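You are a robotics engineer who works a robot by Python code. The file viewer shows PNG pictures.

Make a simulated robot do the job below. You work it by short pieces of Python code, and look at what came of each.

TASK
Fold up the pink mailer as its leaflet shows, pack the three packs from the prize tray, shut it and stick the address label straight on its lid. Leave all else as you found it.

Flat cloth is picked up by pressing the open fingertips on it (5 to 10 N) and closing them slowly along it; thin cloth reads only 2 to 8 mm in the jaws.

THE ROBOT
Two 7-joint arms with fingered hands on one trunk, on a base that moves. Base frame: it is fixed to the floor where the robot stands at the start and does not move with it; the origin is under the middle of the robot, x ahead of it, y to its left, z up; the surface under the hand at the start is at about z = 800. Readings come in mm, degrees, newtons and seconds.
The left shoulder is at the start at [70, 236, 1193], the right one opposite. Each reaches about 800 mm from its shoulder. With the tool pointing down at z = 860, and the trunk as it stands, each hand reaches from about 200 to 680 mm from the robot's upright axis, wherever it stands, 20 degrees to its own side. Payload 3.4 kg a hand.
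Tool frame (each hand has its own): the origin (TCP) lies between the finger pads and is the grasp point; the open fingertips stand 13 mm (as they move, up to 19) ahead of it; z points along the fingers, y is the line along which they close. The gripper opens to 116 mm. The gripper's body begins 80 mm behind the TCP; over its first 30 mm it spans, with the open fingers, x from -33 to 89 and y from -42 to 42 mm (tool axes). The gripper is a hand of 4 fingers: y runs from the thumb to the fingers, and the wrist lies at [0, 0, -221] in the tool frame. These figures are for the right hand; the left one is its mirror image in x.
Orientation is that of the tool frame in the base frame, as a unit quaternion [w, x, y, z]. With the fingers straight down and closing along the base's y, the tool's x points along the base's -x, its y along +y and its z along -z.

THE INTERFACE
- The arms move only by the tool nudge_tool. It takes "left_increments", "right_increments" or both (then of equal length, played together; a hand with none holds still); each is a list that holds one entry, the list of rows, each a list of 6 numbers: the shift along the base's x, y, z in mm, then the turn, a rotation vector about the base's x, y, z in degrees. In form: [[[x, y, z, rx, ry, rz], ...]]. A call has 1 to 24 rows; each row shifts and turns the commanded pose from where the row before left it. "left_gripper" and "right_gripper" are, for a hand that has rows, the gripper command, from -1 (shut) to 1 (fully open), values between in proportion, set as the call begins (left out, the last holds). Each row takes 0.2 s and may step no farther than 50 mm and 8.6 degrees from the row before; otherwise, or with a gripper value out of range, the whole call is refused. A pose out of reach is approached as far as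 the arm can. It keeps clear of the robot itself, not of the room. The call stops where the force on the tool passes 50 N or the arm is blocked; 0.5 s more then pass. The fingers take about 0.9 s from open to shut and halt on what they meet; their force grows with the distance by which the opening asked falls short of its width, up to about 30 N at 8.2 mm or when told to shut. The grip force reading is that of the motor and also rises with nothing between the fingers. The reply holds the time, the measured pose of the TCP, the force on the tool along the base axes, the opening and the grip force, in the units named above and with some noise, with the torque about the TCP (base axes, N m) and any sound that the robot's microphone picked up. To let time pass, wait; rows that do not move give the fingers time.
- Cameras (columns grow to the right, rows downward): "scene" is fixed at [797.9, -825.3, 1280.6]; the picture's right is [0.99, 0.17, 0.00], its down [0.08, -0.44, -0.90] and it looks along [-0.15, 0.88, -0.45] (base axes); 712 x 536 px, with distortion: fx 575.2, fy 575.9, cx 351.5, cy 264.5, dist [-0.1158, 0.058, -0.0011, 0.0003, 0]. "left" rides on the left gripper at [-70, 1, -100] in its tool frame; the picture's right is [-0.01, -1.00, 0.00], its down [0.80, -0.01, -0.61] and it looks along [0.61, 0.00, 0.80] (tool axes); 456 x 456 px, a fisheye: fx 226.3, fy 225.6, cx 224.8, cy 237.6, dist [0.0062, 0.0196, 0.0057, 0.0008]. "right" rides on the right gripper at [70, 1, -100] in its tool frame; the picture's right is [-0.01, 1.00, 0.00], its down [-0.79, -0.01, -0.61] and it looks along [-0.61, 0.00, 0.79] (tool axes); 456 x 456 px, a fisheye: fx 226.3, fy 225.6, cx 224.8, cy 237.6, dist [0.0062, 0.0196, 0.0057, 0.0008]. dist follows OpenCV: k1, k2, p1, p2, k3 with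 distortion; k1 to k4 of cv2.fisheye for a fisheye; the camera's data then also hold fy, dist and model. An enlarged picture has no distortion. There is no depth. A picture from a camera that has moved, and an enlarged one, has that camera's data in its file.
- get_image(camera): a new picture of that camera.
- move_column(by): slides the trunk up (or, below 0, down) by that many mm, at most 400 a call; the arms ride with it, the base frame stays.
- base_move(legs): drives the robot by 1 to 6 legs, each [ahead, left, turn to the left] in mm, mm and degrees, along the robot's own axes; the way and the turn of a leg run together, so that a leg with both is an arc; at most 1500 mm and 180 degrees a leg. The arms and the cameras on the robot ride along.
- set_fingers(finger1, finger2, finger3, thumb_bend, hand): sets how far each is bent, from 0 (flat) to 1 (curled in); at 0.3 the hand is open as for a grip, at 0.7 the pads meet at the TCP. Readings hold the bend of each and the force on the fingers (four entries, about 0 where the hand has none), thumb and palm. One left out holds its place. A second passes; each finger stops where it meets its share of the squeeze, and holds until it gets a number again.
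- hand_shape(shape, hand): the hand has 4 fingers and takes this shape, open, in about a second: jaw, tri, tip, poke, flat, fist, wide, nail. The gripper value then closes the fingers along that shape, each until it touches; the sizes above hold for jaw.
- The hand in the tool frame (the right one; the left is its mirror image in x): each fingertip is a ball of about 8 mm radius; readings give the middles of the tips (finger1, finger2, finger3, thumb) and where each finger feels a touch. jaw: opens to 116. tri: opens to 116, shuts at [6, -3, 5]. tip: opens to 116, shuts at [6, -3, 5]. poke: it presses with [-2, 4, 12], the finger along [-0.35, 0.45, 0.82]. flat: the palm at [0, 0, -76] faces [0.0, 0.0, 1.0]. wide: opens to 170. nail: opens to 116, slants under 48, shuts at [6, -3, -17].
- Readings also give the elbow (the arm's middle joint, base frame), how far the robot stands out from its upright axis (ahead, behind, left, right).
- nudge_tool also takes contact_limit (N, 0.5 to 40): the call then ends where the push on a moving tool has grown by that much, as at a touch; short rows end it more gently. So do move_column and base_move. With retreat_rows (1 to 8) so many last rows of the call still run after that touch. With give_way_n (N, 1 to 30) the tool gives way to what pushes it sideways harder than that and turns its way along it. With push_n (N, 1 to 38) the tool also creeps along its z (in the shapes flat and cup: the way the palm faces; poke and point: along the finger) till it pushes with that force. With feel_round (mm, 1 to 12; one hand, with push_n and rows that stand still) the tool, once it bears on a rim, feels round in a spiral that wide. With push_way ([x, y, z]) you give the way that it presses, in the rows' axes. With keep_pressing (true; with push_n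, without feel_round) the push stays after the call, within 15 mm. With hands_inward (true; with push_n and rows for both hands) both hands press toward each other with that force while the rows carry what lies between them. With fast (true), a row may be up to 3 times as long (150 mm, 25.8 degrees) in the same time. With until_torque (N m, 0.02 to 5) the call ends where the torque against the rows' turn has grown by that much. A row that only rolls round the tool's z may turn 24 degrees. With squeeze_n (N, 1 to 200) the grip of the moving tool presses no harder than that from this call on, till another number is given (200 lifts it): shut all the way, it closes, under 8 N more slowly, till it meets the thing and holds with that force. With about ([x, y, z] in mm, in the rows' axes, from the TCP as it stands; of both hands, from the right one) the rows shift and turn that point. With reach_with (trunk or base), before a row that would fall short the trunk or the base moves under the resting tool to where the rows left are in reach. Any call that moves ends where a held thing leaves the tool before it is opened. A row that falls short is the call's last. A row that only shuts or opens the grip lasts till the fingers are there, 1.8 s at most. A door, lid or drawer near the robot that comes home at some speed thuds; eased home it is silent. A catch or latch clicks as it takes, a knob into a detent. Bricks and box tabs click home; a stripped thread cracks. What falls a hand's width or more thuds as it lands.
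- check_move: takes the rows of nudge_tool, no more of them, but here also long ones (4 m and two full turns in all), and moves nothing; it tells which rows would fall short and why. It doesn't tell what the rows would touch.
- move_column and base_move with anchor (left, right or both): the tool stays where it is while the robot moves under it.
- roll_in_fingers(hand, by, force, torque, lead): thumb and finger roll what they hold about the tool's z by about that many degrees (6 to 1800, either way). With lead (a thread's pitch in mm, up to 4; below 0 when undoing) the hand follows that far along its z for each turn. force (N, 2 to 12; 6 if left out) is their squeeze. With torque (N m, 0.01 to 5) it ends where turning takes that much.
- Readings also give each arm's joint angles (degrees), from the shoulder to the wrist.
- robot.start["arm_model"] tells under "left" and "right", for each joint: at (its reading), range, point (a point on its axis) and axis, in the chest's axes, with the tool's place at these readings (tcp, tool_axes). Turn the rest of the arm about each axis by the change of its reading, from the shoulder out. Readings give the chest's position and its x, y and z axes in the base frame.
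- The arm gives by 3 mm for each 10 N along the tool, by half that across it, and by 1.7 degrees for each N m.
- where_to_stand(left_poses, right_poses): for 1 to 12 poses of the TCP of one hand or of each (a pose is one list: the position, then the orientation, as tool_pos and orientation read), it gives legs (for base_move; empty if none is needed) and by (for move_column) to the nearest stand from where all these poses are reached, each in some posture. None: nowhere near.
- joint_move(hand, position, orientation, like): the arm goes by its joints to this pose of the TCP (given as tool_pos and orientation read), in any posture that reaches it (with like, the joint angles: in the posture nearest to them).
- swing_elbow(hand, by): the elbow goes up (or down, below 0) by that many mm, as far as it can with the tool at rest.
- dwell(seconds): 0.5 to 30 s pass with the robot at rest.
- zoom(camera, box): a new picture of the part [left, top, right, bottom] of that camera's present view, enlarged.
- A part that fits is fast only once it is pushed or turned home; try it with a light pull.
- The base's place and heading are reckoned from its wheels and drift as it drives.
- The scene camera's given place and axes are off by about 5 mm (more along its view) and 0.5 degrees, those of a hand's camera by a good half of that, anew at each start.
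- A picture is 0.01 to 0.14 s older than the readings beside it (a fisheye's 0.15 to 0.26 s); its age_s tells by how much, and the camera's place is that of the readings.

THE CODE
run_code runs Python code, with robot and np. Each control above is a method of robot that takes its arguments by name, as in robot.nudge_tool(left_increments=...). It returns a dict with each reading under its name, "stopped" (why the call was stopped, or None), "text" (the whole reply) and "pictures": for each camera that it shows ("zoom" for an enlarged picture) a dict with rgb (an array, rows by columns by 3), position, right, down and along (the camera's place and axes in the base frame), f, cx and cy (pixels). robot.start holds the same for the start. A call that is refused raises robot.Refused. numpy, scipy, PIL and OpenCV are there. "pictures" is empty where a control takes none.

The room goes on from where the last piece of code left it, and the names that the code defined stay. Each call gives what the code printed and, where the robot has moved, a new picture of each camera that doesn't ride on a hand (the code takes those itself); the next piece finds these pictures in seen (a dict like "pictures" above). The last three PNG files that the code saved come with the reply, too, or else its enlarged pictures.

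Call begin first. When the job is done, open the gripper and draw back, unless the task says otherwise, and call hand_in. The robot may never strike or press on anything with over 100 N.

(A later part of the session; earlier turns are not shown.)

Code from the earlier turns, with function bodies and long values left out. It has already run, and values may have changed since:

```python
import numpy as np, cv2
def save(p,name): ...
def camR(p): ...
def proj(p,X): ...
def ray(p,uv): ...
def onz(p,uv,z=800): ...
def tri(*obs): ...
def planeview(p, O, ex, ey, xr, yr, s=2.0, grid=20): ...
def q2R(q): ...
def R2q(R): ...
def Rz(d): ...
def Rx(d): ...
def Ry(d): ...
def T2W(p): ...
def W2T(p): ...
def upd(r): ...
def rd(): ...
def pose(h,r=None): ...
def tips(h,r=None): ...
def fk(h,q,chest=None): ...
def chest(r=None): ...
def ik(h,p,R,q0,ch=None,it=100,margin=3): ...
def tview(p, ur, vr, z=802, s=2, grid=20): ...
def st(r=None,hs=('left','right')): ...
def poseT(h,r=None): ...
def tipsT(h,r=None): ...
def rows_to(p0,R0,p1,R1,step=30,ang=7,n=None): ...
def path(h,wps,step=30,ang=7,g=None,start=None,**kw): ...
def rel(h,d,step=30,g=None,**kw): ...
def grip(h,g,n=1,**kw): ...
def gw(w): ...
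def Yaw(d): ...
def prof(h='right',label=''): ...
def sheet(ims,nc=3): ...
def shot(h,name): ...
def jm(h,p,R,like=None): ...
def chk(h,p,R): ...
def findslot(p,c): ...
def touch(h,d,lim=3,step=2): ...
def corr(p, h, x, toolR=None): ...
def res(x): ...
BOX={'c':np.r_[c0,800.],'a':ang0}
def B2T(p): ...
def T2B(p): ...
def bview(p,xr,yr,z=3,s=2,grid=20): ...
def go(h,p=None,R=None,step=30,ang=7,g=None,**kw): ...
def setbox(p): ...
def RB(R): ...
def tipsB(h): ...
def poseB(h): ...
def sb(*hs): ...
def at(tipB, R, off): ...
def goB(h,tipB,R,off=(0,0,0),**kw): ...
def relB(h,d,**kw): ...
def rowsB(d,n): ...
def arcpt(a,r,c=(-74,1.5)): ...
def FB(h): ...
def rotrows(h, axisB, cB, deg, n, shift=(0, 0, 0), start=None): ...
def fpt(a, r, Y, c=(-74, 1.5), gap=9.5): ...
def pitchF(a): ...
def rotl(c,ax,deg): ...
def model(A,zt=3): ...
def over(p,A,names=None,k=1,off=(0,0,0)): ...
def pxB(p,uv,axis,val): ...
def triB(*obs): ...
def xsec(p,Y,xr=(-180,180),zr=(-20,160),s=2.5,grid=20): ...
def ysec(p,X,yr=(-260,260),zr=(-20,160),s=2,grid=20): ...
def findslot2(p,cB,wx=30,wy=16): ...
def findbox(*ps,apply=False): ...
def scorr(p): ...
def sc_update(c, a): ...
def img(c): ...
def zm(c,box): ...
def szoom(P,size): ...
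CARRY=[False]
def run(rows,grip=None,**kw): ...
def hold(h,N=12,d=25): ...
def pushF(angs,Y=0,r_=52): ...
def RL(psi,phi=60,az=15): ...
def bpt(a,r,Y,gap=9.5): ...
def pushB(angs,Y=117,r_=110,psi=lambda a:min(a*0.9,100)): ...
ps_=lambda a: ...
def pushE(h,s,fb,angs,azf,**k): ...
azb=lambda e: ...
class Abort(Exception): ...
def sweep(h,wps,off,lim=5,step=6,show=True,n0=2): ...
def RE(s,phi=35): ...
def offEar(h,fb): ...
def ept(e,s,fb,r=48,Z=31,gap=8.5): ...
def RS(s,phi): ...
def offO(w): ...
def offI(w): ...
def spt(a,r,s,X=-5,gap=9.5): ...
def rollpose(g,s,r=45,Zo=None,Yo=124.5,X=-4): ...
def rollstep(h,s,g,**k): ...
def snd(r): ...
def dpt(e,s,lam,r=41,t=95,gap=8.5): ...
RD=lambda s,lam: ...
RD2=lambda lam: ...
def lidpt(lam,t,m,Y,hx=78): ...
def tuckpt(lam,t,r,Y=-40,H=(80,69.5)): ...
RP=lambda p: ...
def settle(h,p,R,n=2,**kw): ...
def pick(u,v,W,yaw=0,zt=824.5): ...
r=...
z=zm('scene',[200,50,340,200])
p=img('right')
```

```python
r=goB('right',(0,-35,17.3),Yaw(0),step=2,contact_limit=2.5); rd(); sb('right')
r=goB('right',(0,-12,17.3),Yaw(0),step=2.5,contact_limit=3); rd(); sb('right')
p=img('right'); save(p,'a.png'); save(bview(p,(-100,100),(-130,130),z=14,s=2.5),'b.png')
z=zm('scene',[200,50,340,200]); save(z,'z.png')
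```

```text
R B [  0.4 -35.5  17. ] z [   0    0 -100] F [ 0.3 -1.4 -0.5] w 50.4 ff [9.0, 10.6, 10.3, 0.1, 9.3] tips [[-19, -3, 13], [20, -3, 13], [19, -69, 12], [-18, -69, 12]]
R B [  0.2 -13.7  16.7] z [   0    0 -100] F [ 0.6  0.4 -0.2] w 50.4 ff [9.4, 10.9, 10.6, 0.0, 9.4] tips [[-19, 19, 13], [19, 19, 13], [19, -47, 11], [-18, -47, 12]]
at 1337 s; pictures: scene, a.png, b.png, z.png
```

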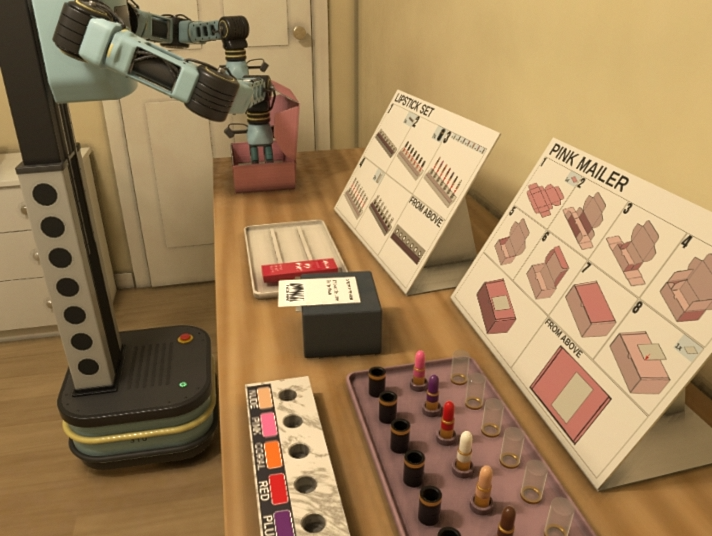

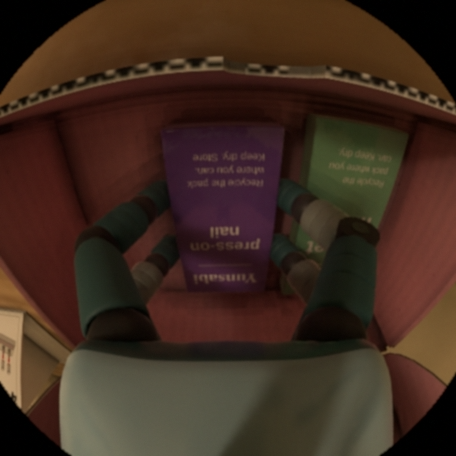

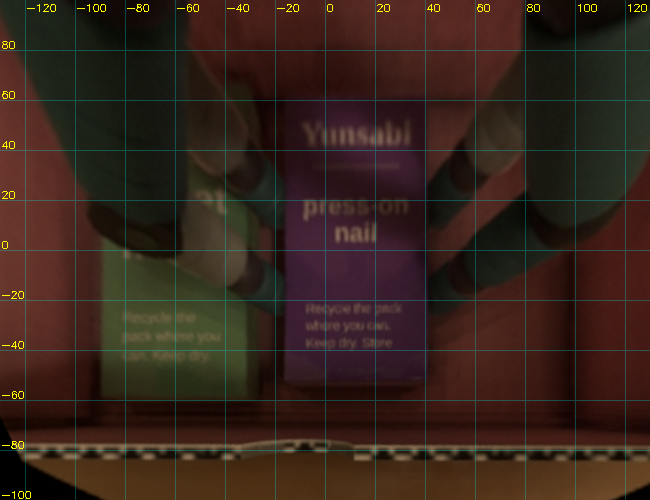

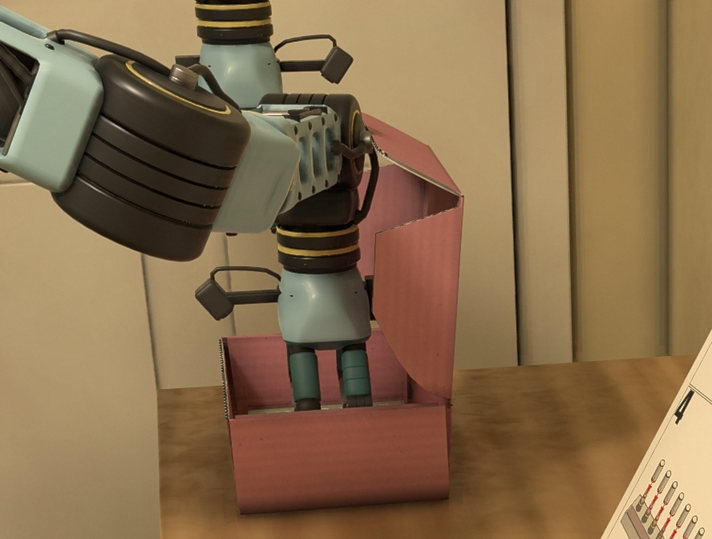

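```python
r=relB('right',(0,5.5,0),step=2,contact_limit=3); rd(); sb('right')
r=goB('right',(0,-38,18),Yaw(0),step=4,contact_limit=3); rd(); sb('right')
r=goB('right',(0,-38,13),Yaw(0),step=2,contact_limit=2.5); rd(); sb('right')
CARRY[0]=False
r=grip('right',gw(61),n=4,squeeze_n=200); sb('right'); print(snd(r))
r=goB('right',(-1,-35,42),Yaw(0),step=6); 
r=goB('right',(-1,10,45),Yaw(0),step=8,g=gw(14)); rd(); sb('right')
p=img('right'); save(p,'a.png'); save(bview(p,(-100,100),(-130,130),z=14,s=2.5),'b.png')
```

```text
R B [-0.2 -5.9 16.4] z [   0    0 -100] F [-0.  -1.5  2.1] w 50.4 ff [9.5, 11.1, 11.8, 0.1, 9.6] tips [[-20, 26, 13], [19, 26, 13], [19, -40, 11], [-18, -39, 12]]
R B [  0.4 -37.9  18.2] z [  -1   -1 -100] F [-0.1 -0.3 -0.5] w 50.4 ff [9.2, 10.9, 10.6, 0.1, 9.7] tips [[-19, -6, 14], [19, -6, 14], [19, -72, 13], [-18, -71, 14]]
STOP: stopped in row 3 (right hand): the force on the tool changed by as muc
R B [ -0.  -38.2  17. ] z [   0    0 -100] F [-0.2 -0.1  0.2] w 50.4 ff [9.3, 10.9, 10.6, 0.1, 10.2] tips [[-20, -6, 13], [19, -6, 13], [19, -72, 12], [-19, -73, 12]]
R B [ -0.1 -38.8  16.7] z [   0    0 -100] F [-0.6 -0.4 -0.1] w 60.1 ff [0.1, 0.1, 0.0, 0.1, 0.1] tips [[-19, -2, 12], [19, -1, 12], [18, -77, 12], [-19, -78, 11]]
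[]
R B [-0.9 10.  45.4] z [   0    0 -100] F [ 0.7 -0.2  0.1] w 13.8 ff [0.0, 0.0, 0.0, 0.1, 0.0] tips [[-20, 25, 40], [19, 25, 40], [18, -5, 41], [-21, -5, 40]]
at 1348 s; pictures: scene, a.png, b.png
```

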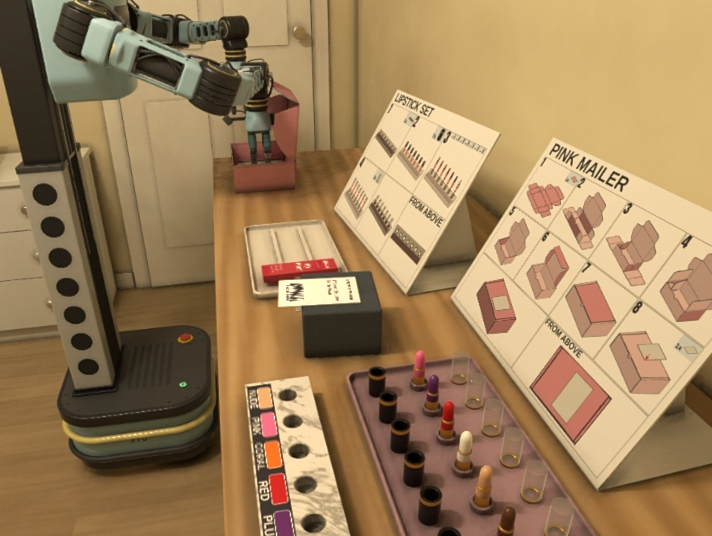

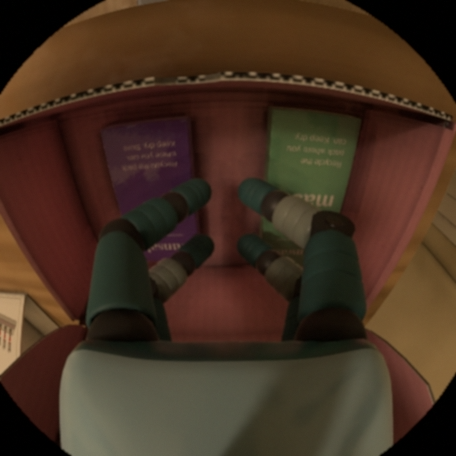

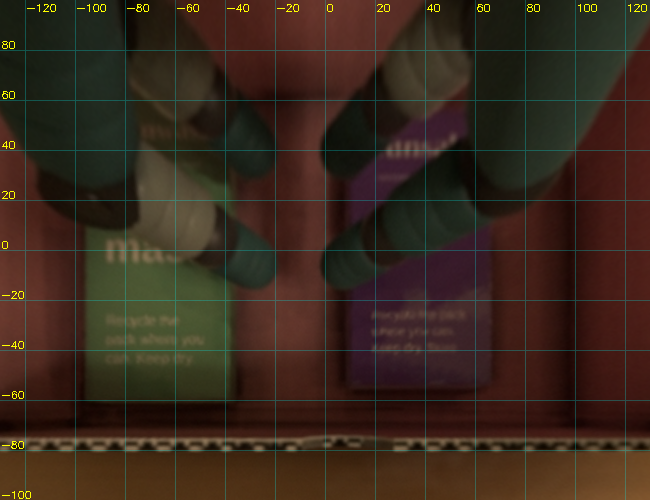

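```python
r=grip('right',gw(1),n=3)
r=goB('right',(0,14,30),Yaw(0),step=5); rd()
r=goB('right',(0,14,17.8),Yaw(0),step=2.5,contact_limit=2.5); rd(); sb('right')
r=goB('right',(0,4,17.8),Yaw(0),step=2.5,contact_limit=3); rd(); sb('right')
r=goB('right',(0,2,17.8),Yaw(0),step=0.5,g=gw(16)); rd(); sb('right')
r=goB('right',(0,-8,17.8),Yaw(0),step=2.5,contact_limit=3); rd(); sb('right')
p=img('right'); save(p,'a.png'); save(bview(p,(-100,100),(-130,130),z=14,s=2.5),'b.png')
```

```text
R B [ 0.3 13.7 18.5] z [   0    0 -100] F [-0.9 -0.7 -0.2] w 0.0 ff [0.0, 0.0, 0.0, 0.0, 0.0] tips [[-18, 19, 13], [19, 19, 14], [19, 9, 14], [-19, 10, 16]]
R B [-0.9  3.9 18.4] z [   0    0 -100] F [1.1 0.  1. ] w 0.0 ff [0.0, 0.1, 0.0, 0.0, 0.0] tips [[-19, 10, 13], [18, 9, 14], [18, -1, 14], [-20, 1, 16]]
R B [-0.   2.  17.3] z [   0    0 -100] F [-0.5  0.9  2. ] w 15.9 ff [0.4, 0.9, 0.1, 0.0, 0.1] tips [[-18, 18, 12], [19, 18, 13], [19, -14, 13], [-19, -14, 12]]
R B [ 1.4 -8.4 17.5] z [   0    0 -100] F [ 0.7 -0.3  0. ] w 15.5 ff [0.1, 0.0, 0.0, 0.1, 0.0] tips [[-17, 8, 12], [20, 8, 13], [21, -24, 13], [-18, -25, 12]]
at 1359 s; pictures: scene, a.png, b.png
```

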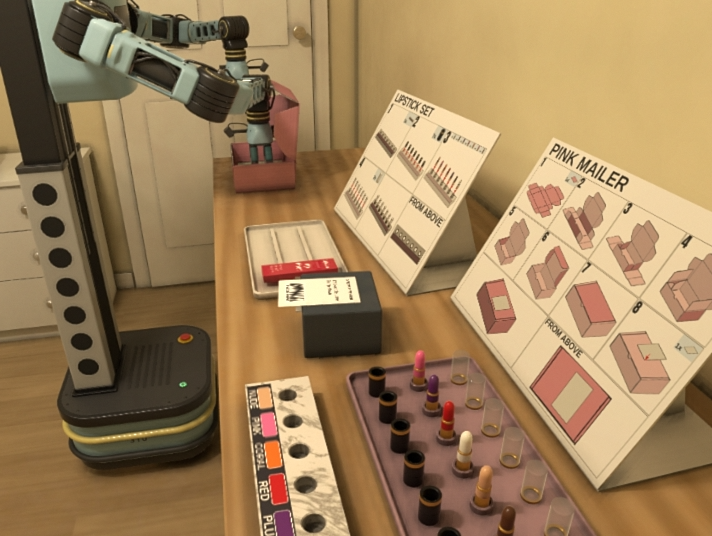

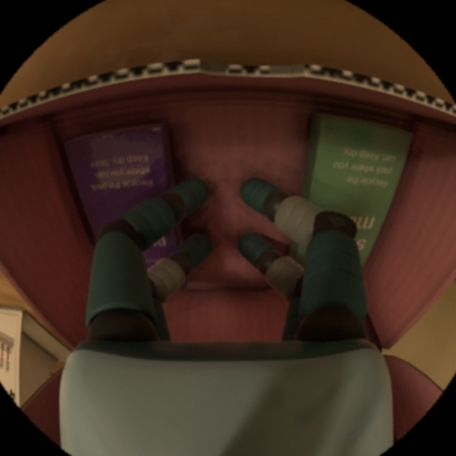

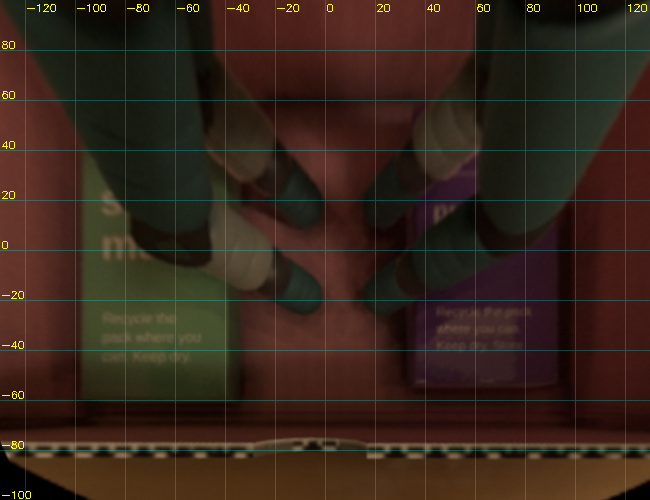

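```python
r=relB('right',(0,-2.5,0),step=1.3,contact_limit=3); rd(); sb('right')
r=goB('right',(-1,-2,45),Yaw(0),step=6)
r=goB('right',(-4,0,100),Yaw(0),step=10); rd()
p=img('right'); save(bview(p,(-100,100),(-130,130),z=14,s=2.5),'b.png')
r=goB('right',(-55,-10,120),Yaw(0),step=15)
r=go('right',np.array([445,250,920]),Yaw(0),step=30,g=gw(56))
r=go('right',np.array([500,0,910]),Yaw(0),step=30)
r=go('right',np.array([512,-165,890]),Yaw(0),step=25)
r=settle('right',[515,-168,850],Yaw(0),step=10); st(hs=['right'])
p=img('right'); save(p,'a.png'); save(tview(p,(430,600),(-240,-90),z=824,s=3),'c.png')
```

```text
R B [ -0.  -10.7  17.1] z [   0    0 -100] F [0.9 0.1 0.4] w 15.6 ff [0.0, 0.2, 0.2, 0.0, 0.1] tips [[-19, 6, 12], [19, 6, 12], [19, -27, 13], [-19, -27, 12]]
R T [ 513.9 -169.3  849.8] z [  -1    0 -100] y [  0 100   0] F [ 0.2  0.3 -1. ] w 55.8 ff [0.0, 0.1, 0.1, 0.1, 0.0, 0.0] q [  60   74  -76   60   91  -74 -106]
at 1375 s; pictures: scene, b.png, a.png, c.png
```

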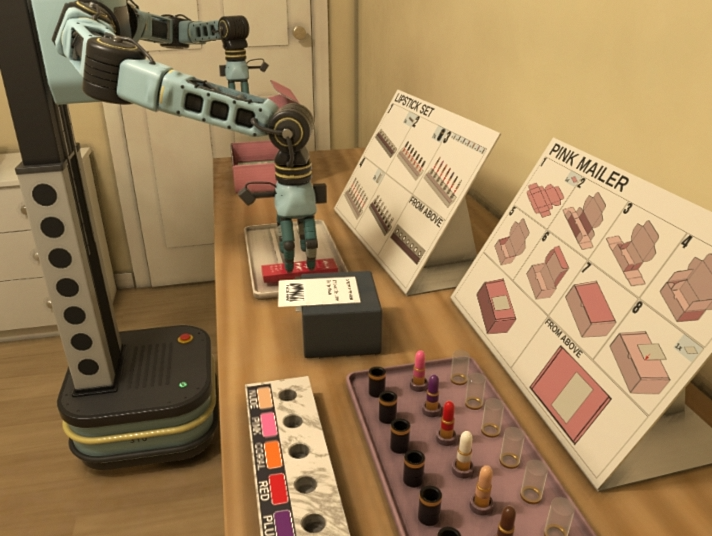

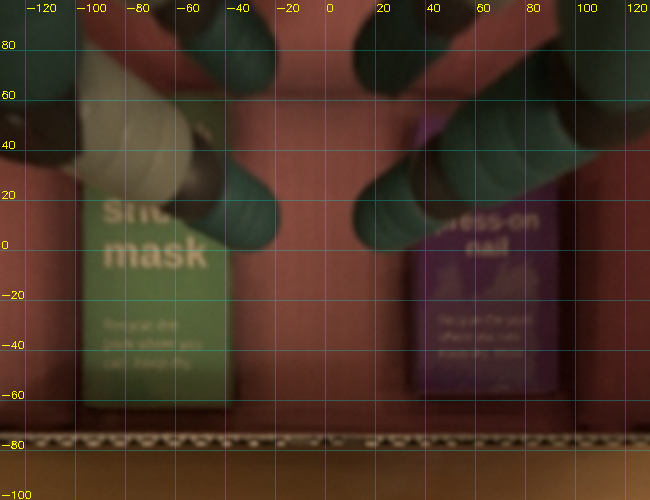

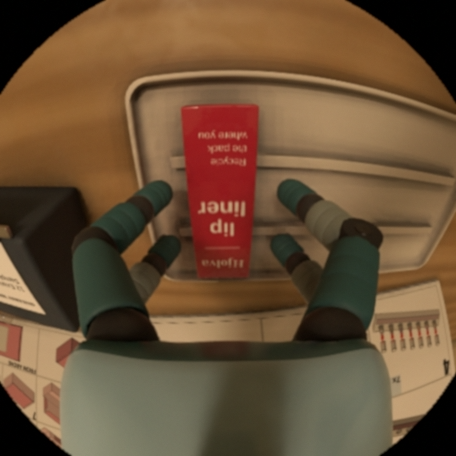

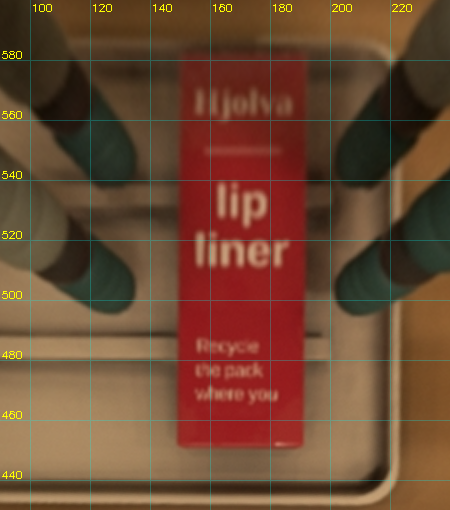

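```python
pick(515.5,-170.2,42,yaw=-0.4,zt=825.5)
r=go('right',np.array([460,120,920]),Yaw(0),step=25)
r=go('right',np.array([440,300,920]),Yaw(0),step=25)
r=goB('right',(-55,0,108),Yaw(0),step=20)
r=goB('right',(-1,0,98),Yaw(0),step=8,contact_limit=2.5); rd(); sb('right')
r=goB('right',(0,0,72),Yaw(0),step=5,contact_limit=2.5); rd(); sb('right')
p=img('right'); save(p,'b.png')
```

```text
R T [ 515.9 -168.5  826.1] z [   0    0 -100] y [  1 100   0] F [ 1.2 -1.3 -0.1] w 55.8 ff [0.0, 0.0, 0.0, 0.1, 0.0, 0.0] q [  57   72  -76   56   91  -70 -107]
R T [ 515.9 -168.5  826. ] z [   0    0 -100] y [  1 100   0] F [-0.1  0.9  0.7] w 37.5 ff [10.0, 9.6, 9.3, 0.0, 10.1, 0.0] q [  57   72  -76   56   91  -70 -107]
  >> None ['right_touch: [[19.3, 21.4, 4.0], [-18.8, 21.2, 4.6], [-18.4, -21.3, 3.6], [18.7, -21.3, 4.6]]']
R T [ 515.  -171.3  904.3] z [   0    0 -100] y [  1 100   0] F [ 0.3 -0.9 -0.5] w 37.5 ff [9.8, 9.6, 9.4, 0.1, 10.1, 0.1] q [  64   78  -71   64   88  -81 -104]
  >> None ['right_touch: [[19.1, 21.1, 3.8], [-18.9, 20.9, 5.0], [-18.7, -21.2, 3.4], [18.9, -20.9, 4.2]]']
!! off target right 6.7 0.5 [455.3 124.8 920. ]
!! off target right 7.4 0.6 [446.6 296.9 919. ]
R B [-1.2  0.1 98.1] z [   0    0 -100] F [-0.6 -0.4  0.2] w 37.5 ff [9.8, 9.6, 9.5, 0.1, 10.0] tips [[-19, 26, 94], [18, 26, 93], [18, -27, 94], [-20, -26, 94]]
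R B [-0.5  1.6 70.9] z [   0    0 -100] F [-0.2  0.5 -0.5] w 37.5 ff [9.9, 9.5, 9.5, 0.0, 9.9] tips [[-19, 28, 67], [19, 27, 66], [18, -25, 67], [-19, -25, 67]]
at 1401 s; pictures: scene, z.png, a.png, b.png
```

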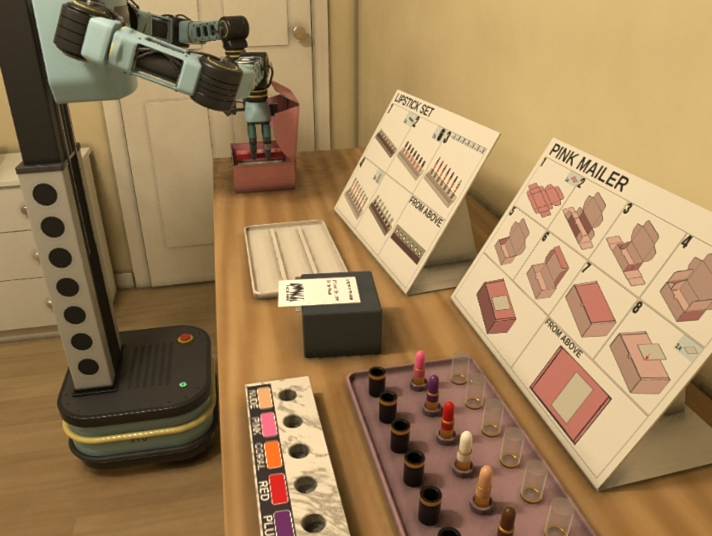

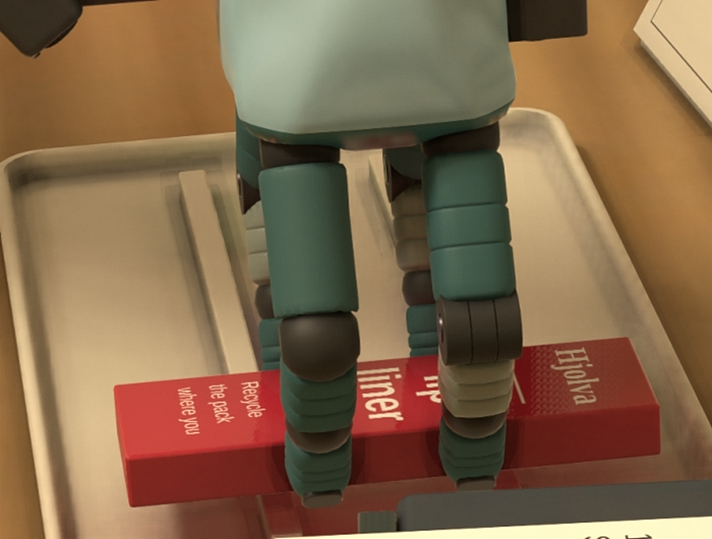

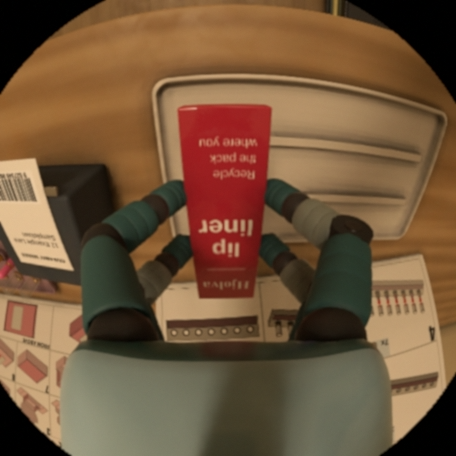

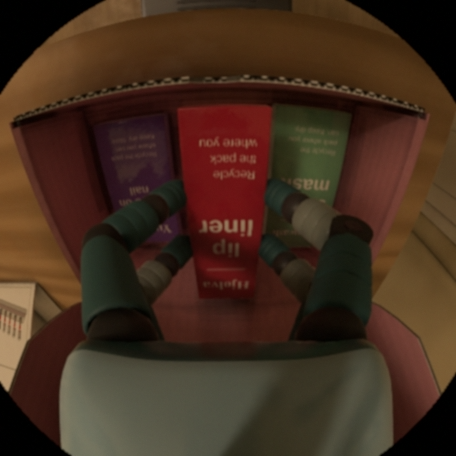

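```python
r=goB('right',(2,0.3,32),Yaw(0),step=5,contact_limit=2.5); rd(); sb('right')
r=goB('right',(2,0.3,15),Yaw(0),step=2,contact_limit=2.5); rd(); sb('right')
p=img('right'); save(p,'a.png')
```

```text
R B [ 3.4  0.  33.7] z [   0    0 -100] F [-1.2  0.9 -0.3] w 37.5 ff [9.8, 9.5, 9.5, 0.1, 10.0] tips [[-15, 26, 30], [23, 26, 29], [22, -27, 30], [-15, -26, 30]]
STOP: stopped in row 10 (right hand): the force on the tool changed by as mu
R B [ 1.9  0.4 17.5] z [   0   -1 -100] F [-1.   0.8 -1.1] w 37.2 ff [9.7, 10.9, 11.2, 0.0, 9.4] tips [[-16, 27, 13], [21, 26, 13], [21, -26, 14], [-17, -26, 14]]
at 1406 s; pictures: scene, a.png
```

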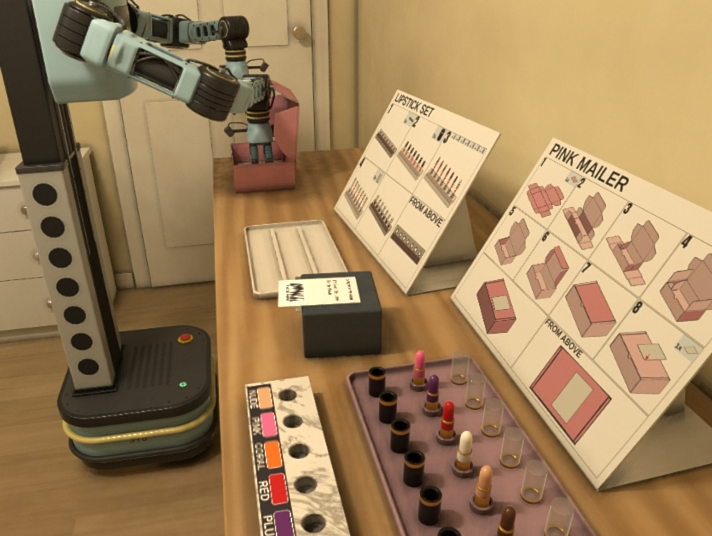

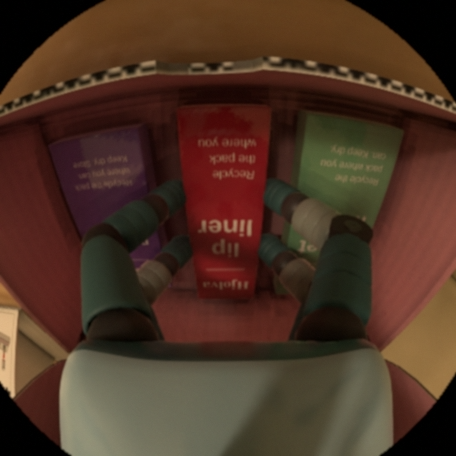

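```python
CARRY[0]=False
r=relB('right',(0,0,1.5),step=1.5)
r=grip('right',gw(43.5),n=4,squeeze_n=200); sb('right'); print(snd(r))
r=goB('right',(2,0.3,30),Yaw(0),step=3); rd(); sb('right')
r=goB('right',(-2,0,100),Yaw(0),step=10); 
r=goB('right',(-15,0,110),Yaw(0),step=4,g=gw(100)); rd()
p=img('right'); save(p,'a.png'); save(bview(p,(-100,100),(-130,130),z=14,s=2.5),'b.png'); save(bview(p,(-100,100),(-130,130),z=69.5,s=2.5),'c.png')
```

```text
R B [ 0.3 -0.4 17.2] z [   0   -1 -100] F [-0.2 -0.7  0.1] w 41.9 ff [0.2, 0.2, 0.1, 0.0, 0.2] tips [[-18, 28, 12], [19, 29, 11], [19, -29, 12], [-19, -30, 11]]
[]
R B [ 4.   1.  30.6] z [   0    0 -100] F [-0.9  0.1 -0.9] w 43.8 ff [0.0, 0.0, 0.0, 0.0, 0.0] tips [[-14, 31, 26], [23, 31, 26], [23, -30, 26], [-15, -29, 25]]
at 1414 s; pictures: scene, a.png, b.png, c.png
```

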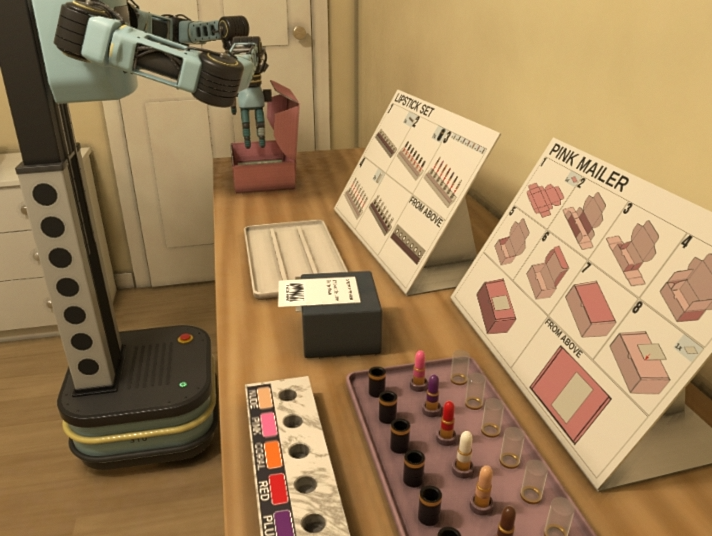

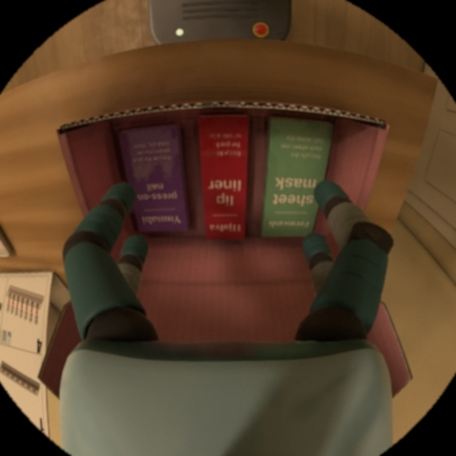

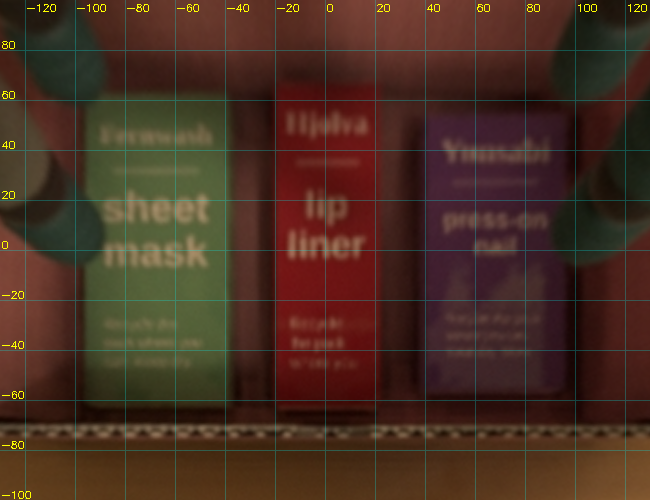

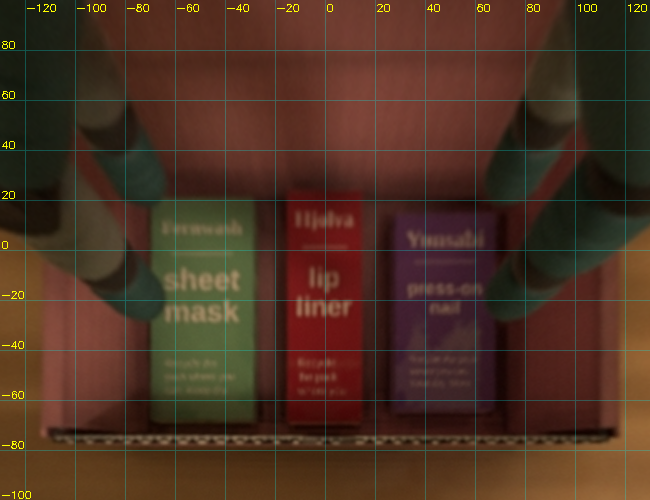

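```python
BOX['c']=B2T(np.array([1.0,-1.2,0.])); BOX['a']=-0.7; print(BOX)
r=goB('right',(-65,0,150),Yaw(0),step=15,g=gw(22))
r=goB('right',(-50,0,290),Yaw(60),step=20)
r=goB('right',(40,0,290),RP(0),step=15); rd(); st(hs=['right'])
r=goB('left',(0,215,130),Yaw(60),step=20,g=1)
r=goB('left',(10,205,90),Rx(-25)@Yaw(90),step=15); rd(); st(hs=['left'])
pl=img('left'); save(pl,'l.png'); pr=img('right'); save(pr,'r.png')
z=zm('scene',[200,50,340,200]); save(xsec(z,-104,xr=(-110,150),zr=(-10,300),s=2.5),'x.png')
```

```text
{'c': array([502.1, 439.7, 800. ]), 'a': -0.7}
R T [ 541.8  438.3 1092.7] z [   0    1 -100] y [-100    1    0] F [ 0.7 -0.2 -0.6] w 21.6 ff [0.0, 0.0, 0.1, 0.0, 0.0, 0.0] q [  96   13  -78   84   95 -104 -107]
L T [515.2 645.8 888.7] z [ -1 -42 -91] y [-100    1    1] F [-0.9 -0.4  0.2] w 115.9 ff [0.0, 0.0, 0.0, 0.0, 0.0, 0.0] q [ 46  66 -59 109 -89  71  35]
at 1426 s; pictures: scene, l.png, r.png, x.png
```

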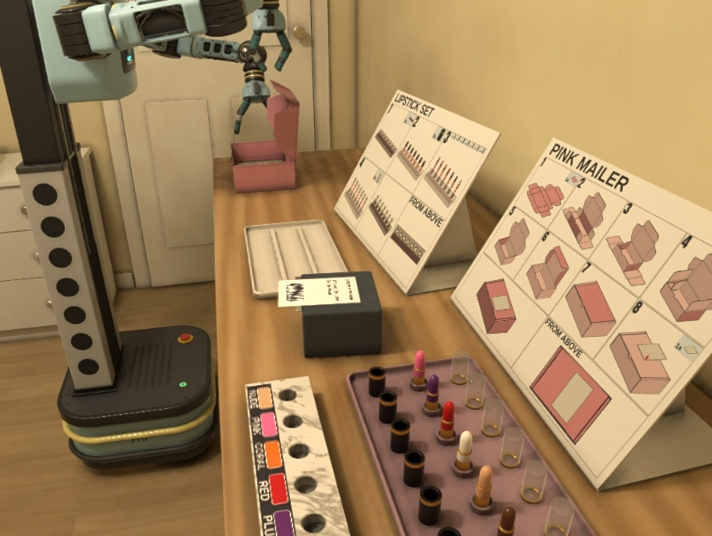

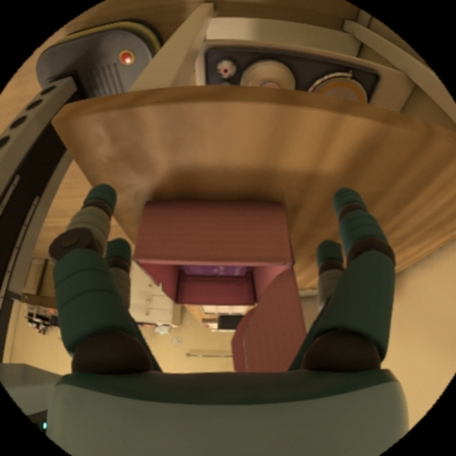

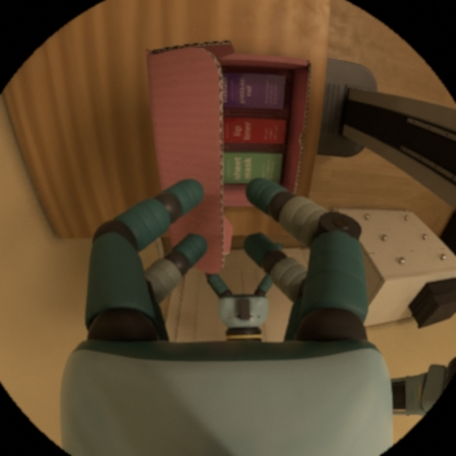

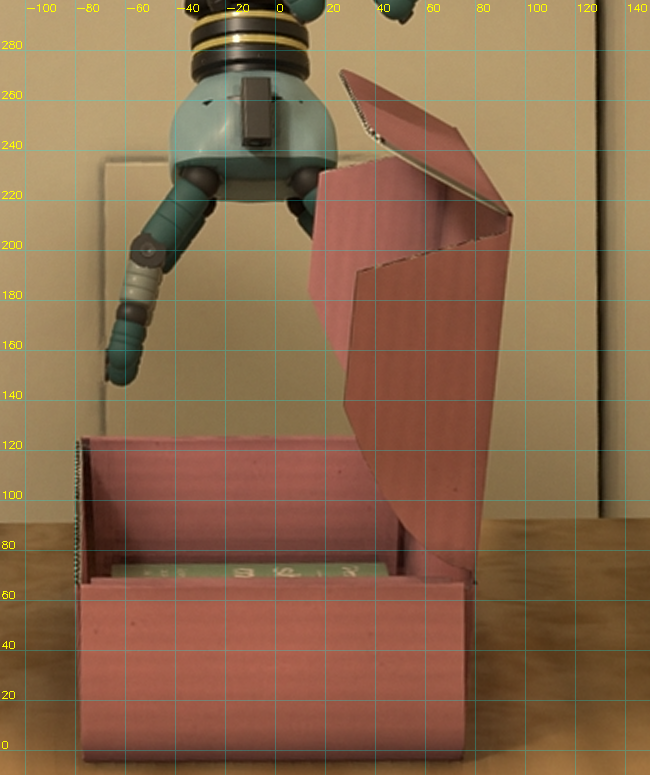

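```python
def corner(lam,t,a,b,H=(78.5,69),Y=0,m=9,L=145.5):
    l=np.radians(lam); k=np.radians(lam+t)
    dl=np.array([np.cos(l),0,np.sin(l)]); nl=np.array([np.sin(l),0,-np.cos(l)])
    dt=np.array([np.cos(k),0,np.sin(k)]); nt=np.array([np.sin(k),0,-np.cos(k)])
    C=np.array([H[0],Y,H[1]])+L*dl
    return C-a*dl+m*nl, C+b*dt+m*nt, C, C+62*dt
offF=lambda w:(0,w/2+8,5); offK=lambda w:(0,-(w/2+8),5)
Pf=corner(84,66,0,13)[1]; print(Pf)
r=goB('right',Pf+np.array([0,0,14]),RP(0),off=offF(22),step=10)
r=goB('right',Pf+np.array([0,0,2]),RP(0),off=offF(22),step=3); rd(); sb('right')
r=sweep('right',[('l%d'%l,corner(l,t,0,13)[1],RP(0)) for l,t in [(90,68),(97,70),(105,72)]],offF(22),lim=6,step=4)
pl=img('left'); save(pl,'l.png'); pr=img('right'); save(pr,'r.png')
z=zm('scene',[200,50,340,200]); save(xsec(z,-104,xr=(-110,150),zr=(-10,300),s=2.5),'x.png')
```

```text
[ 87.   0. 228.]
R B [106.2   0.1 234.4] z [   0    0 -100] F [0.4 0.3 0.5] w 21.6 ff [0.0, 0.0, 0.0, 0.1, 0.1] tips [[87, -19, 230], [87, 19, 229], [126, 19, 229], [125, -19, 229]]
l90 F [ 0.3 -0.8  3.5] at [ 69.8   0.1 229.5] ff [1.6, 1.5, 0.1, 0.1, 0.0] 
l97 F [-0.2  0.8  5.4] at [ 51.2   0.5 225.8] ff [0.8, 3.6, 0.0, 0.0, 0.0] 
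l105 F [0.5 2.3 4.1] at [ 28.3   0.5 219.4] ff [2.2, 2.5, 0.1, 0.0, 0.1]
at 1436 s; pictures: scene, l.png, r.png, x.png
```

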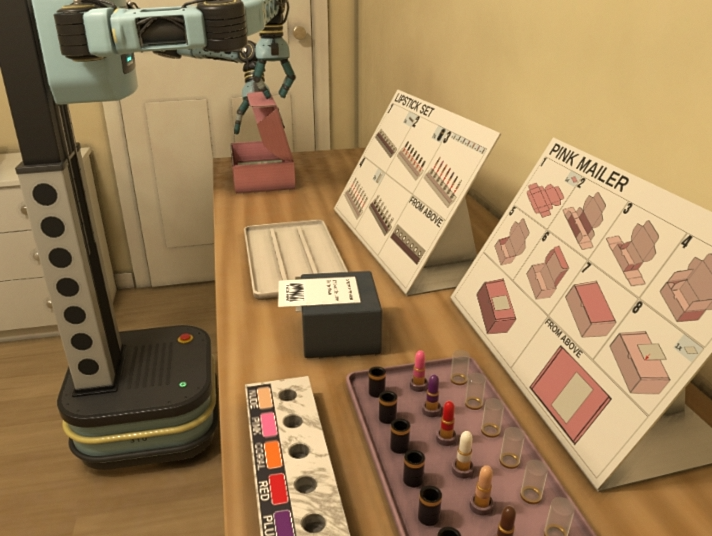

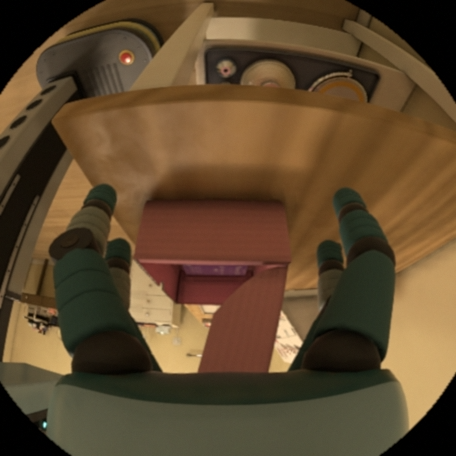

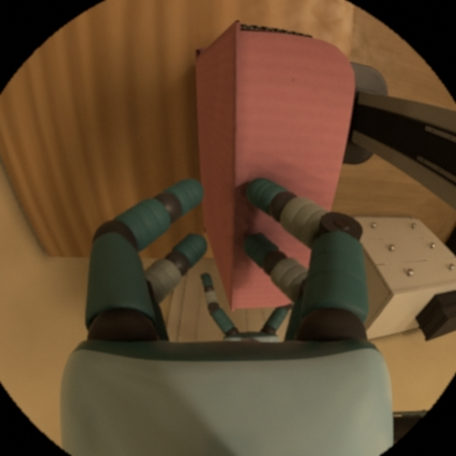

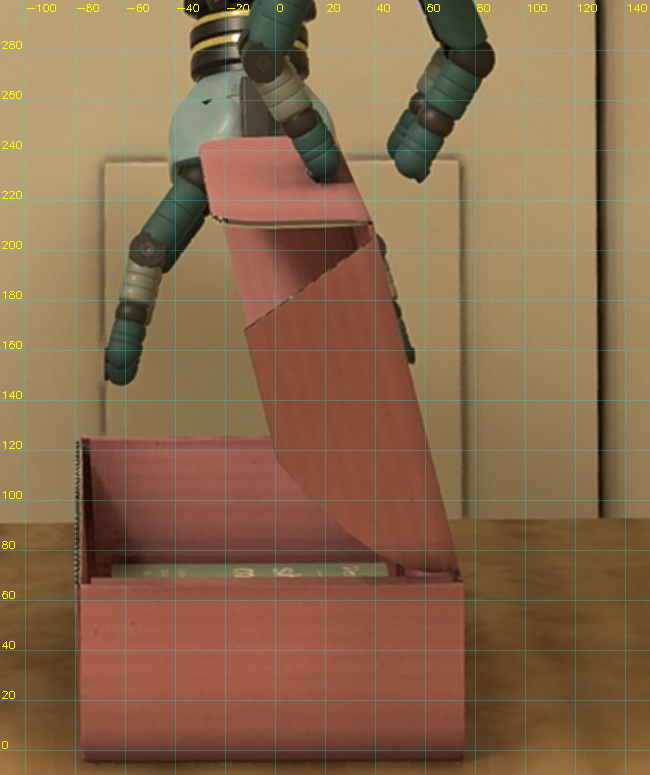

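```python
H1=(74,69.5)
print(corner(104,75,0,11,H=H1)[1])
r=sweep('right',[('l%d'%l,corner(l,t,0,11,H=H1)[1],RP(0)) for l,t in [(110,74),(116,74),(122,74)]],offF(22),lim=8,step=4)
pl=img('left'); save(zm('left',[170,190,330,350]),'l.png'); pr=img('right'); save(pr,'r.png')
z=zm('scene',[210,80,320,200]); save(xsec(z,-104,xr=(-110,120),zr=(-10,260),s=3),'x.png')
```

```text
[ 28.    0.  219.9]
l110 F [-1.9  0.3  4.3] at [ 11.2  -0.9 214.1] ff [0.4, 4.4, 0.0, 0.1, 0.0] 
l116 F [-0.6 -0.4  5.5] at [ -2.4  -1.  207. ] ff [0.1, 4.4, 0.1, 0.0, 0.0] 
l122 F [-0.  -1.4  3.2] at [-14.7   1.8 198.8] ff [0.1, 3.0, 0.1, 0.0, 0.0]
at 1443 s; pictures: scene, l.png, r.png, x.png
```

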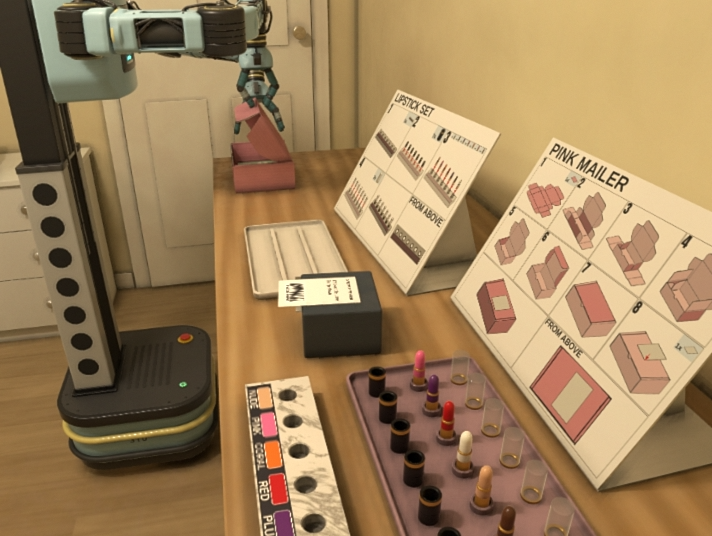

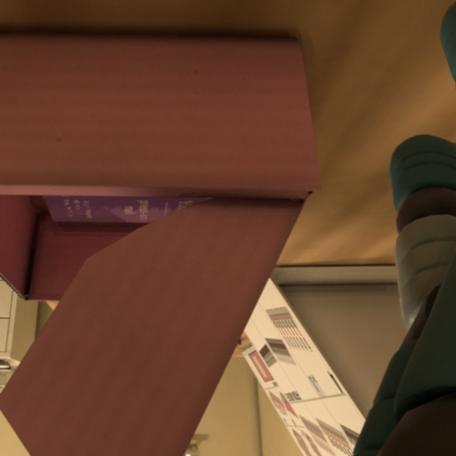

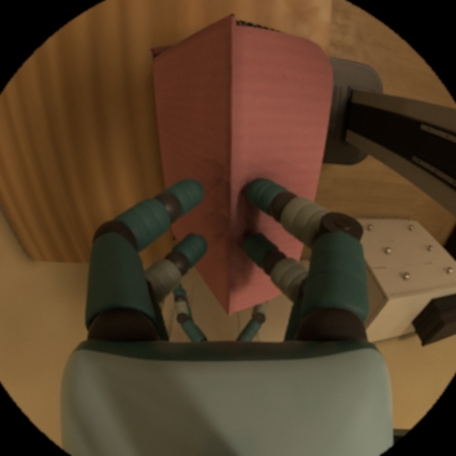

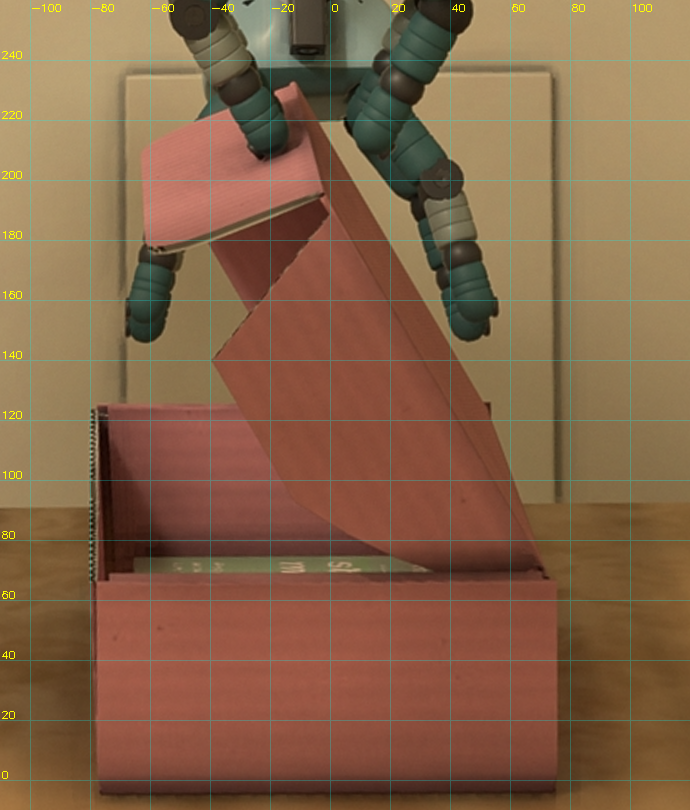

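```python
from scipy.optimize import brentq
def two(lam,t,b,w,H=H1,Y=0):
    a=brentq(lambda a: np.linalg.norm(np.subtract(*corner(lam,t,a,b,H=H,Y=Y)[:2]))-(w+16),0,90)
    Pt,Pf,C,E=corner(lam,t,a,b,H=H,Y=Y)
    return a,np.degrees(np.arctan2(Pt[2]-Pf[2],Pt[0]-Pf[0])),Pt,Pf,E
H1=(72.5,69.5)
for l in [122,130,138,145,150]:
    print(l,two(l,76,12,22,H=H1))
r=sweep('right',[('l%d'%l,corner(l,t,0,b,H=H1)[1],RP(p)) for l,t,b,p in [(127,78,10,-4),(132,78,11,-8),(138,77,12,-8)]],offF(22),lim=8,step=4)
pl=img('left'); save(zm('left',[140,180,320,360]),'l.png'); pr=img('right'); save(pr,'r.png')
z=zm('scene',[210,80,320,200]); save(xsec(z,-104,xr=(-110,120),zr=(-10,260),s=3),'x.png')
```

```text
122 (21.575682639504578, np.float64(-28.92500577989492), array([ 14.5,   0. , 179.4]), array([-18.8,   0. , 197.7]), array([-63.6,   0. , 173.7]))
130 (21.57568263950458, np.float64(-20.925005779894878), array([ -0.3,   0. , 170.2]), array([-35.8,   0. , 183.8]), array([-76.8,   0. , 153.8]))
138 (21.575682639504585, np.float64(-12.92500577989494), array([-13.6,   0. , 159.1]), array([-50.6,   0. , 167.6]), array([-87. ,   0. , 132.2]))
145 (21.575682639504574, np.float64(-5.9250057798949065), array([-23.9,   0. , 148. ]), array([-61.6,   0. , 151.9]), array([-93.5,   0. , 112.3]))
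150 (21.575682639504564, np.float64(-0.9250057798949181), array([-30.3,   0. , 139.3]), array([-68.3,   0. , 139.9]), array([-96.6,   0. ,  97.7]))
l127 F [0.1 0.5 2.6] at [-29.1  -1.1 189.8] ff [2.0, 0.4, 0.0, 0.0, 0.0] 
l132 F [-0.5 -1.5  1.8] at [-39.   -1.3 178.4] ff [1.6, 0.5, 0.0, 0.0, 0.0] 
l138 F [-0.1 -0.3  1.5] at [-50.5   1.1 168.8] ff [0.7, 0.7, 0.0, 0.0, 0.1]
at 1449 s; pictures: scene, l.png, r.png, x.png
```

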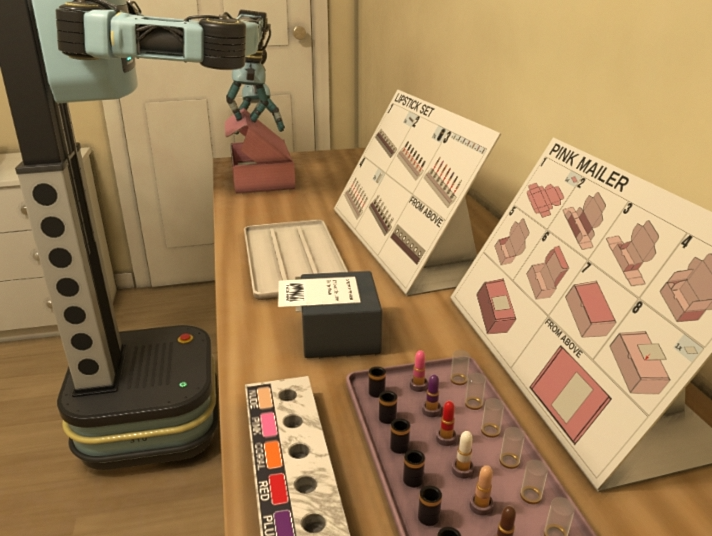

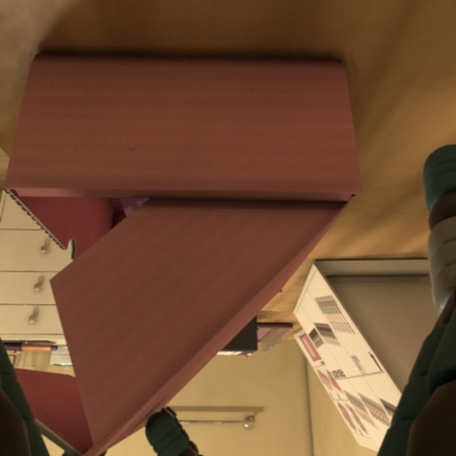

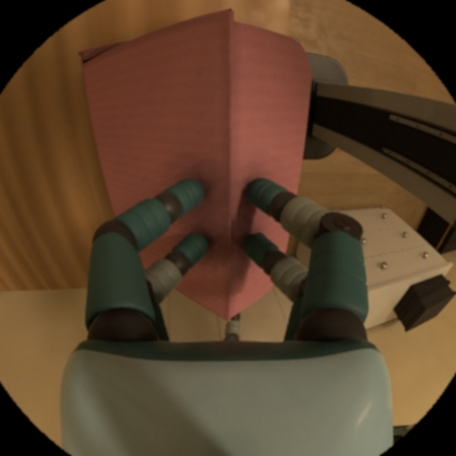

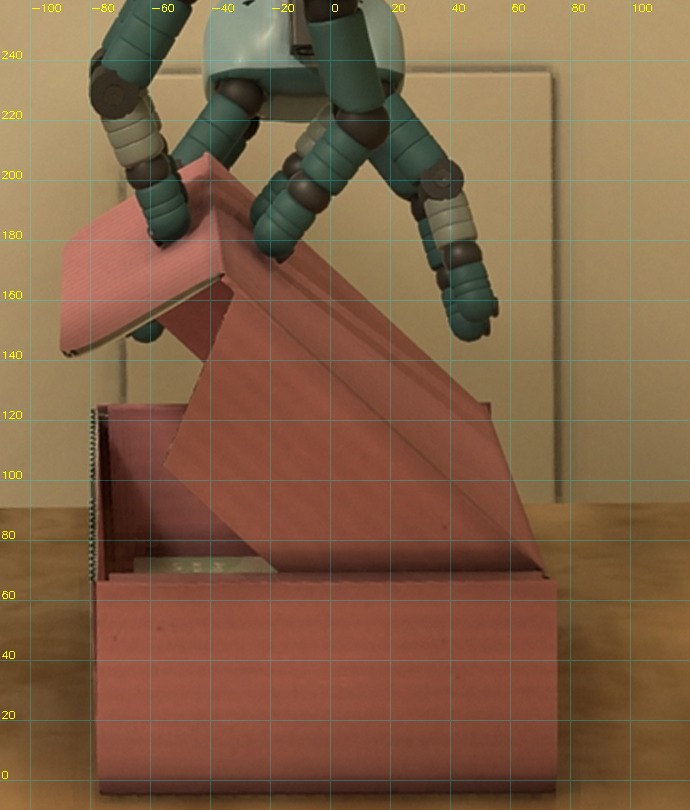

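```python
RBK=Ry(9)@Yaw(0)
r=goB('left',(90,215,130),Yaw(45),step=20)
r=goB('left',(125,190,120),RBK,step=15); st(hs=['left'])
print(chk('left',B2T(np.array([115,0,22.])),RB(RBK)))
```

```text
L T [627.4 631.1 919.7] z [-16   0 -99] y [  1 100   0] F [0.7 1.1 0.7] w 115.9 ff [0.1, 0.0, 0.0, 0.0, 0.0, 0.0] q [  73   30  -73   67 -102   99  -55]
  >> None ['right_touch: [[19.4, 15.1, 10.5], [-19.8, 14.9, 9.9], -, -]']
every row is in reach
left fingertips at the last pose, as now bent (base frame): [[397.0, 709.0, 813.0], [362.0, 695.0, 819.0], [411.0, 572.0, 819.0], [445.0, 586.0, 813.0]]
at 1453 s; pictures: scene
```

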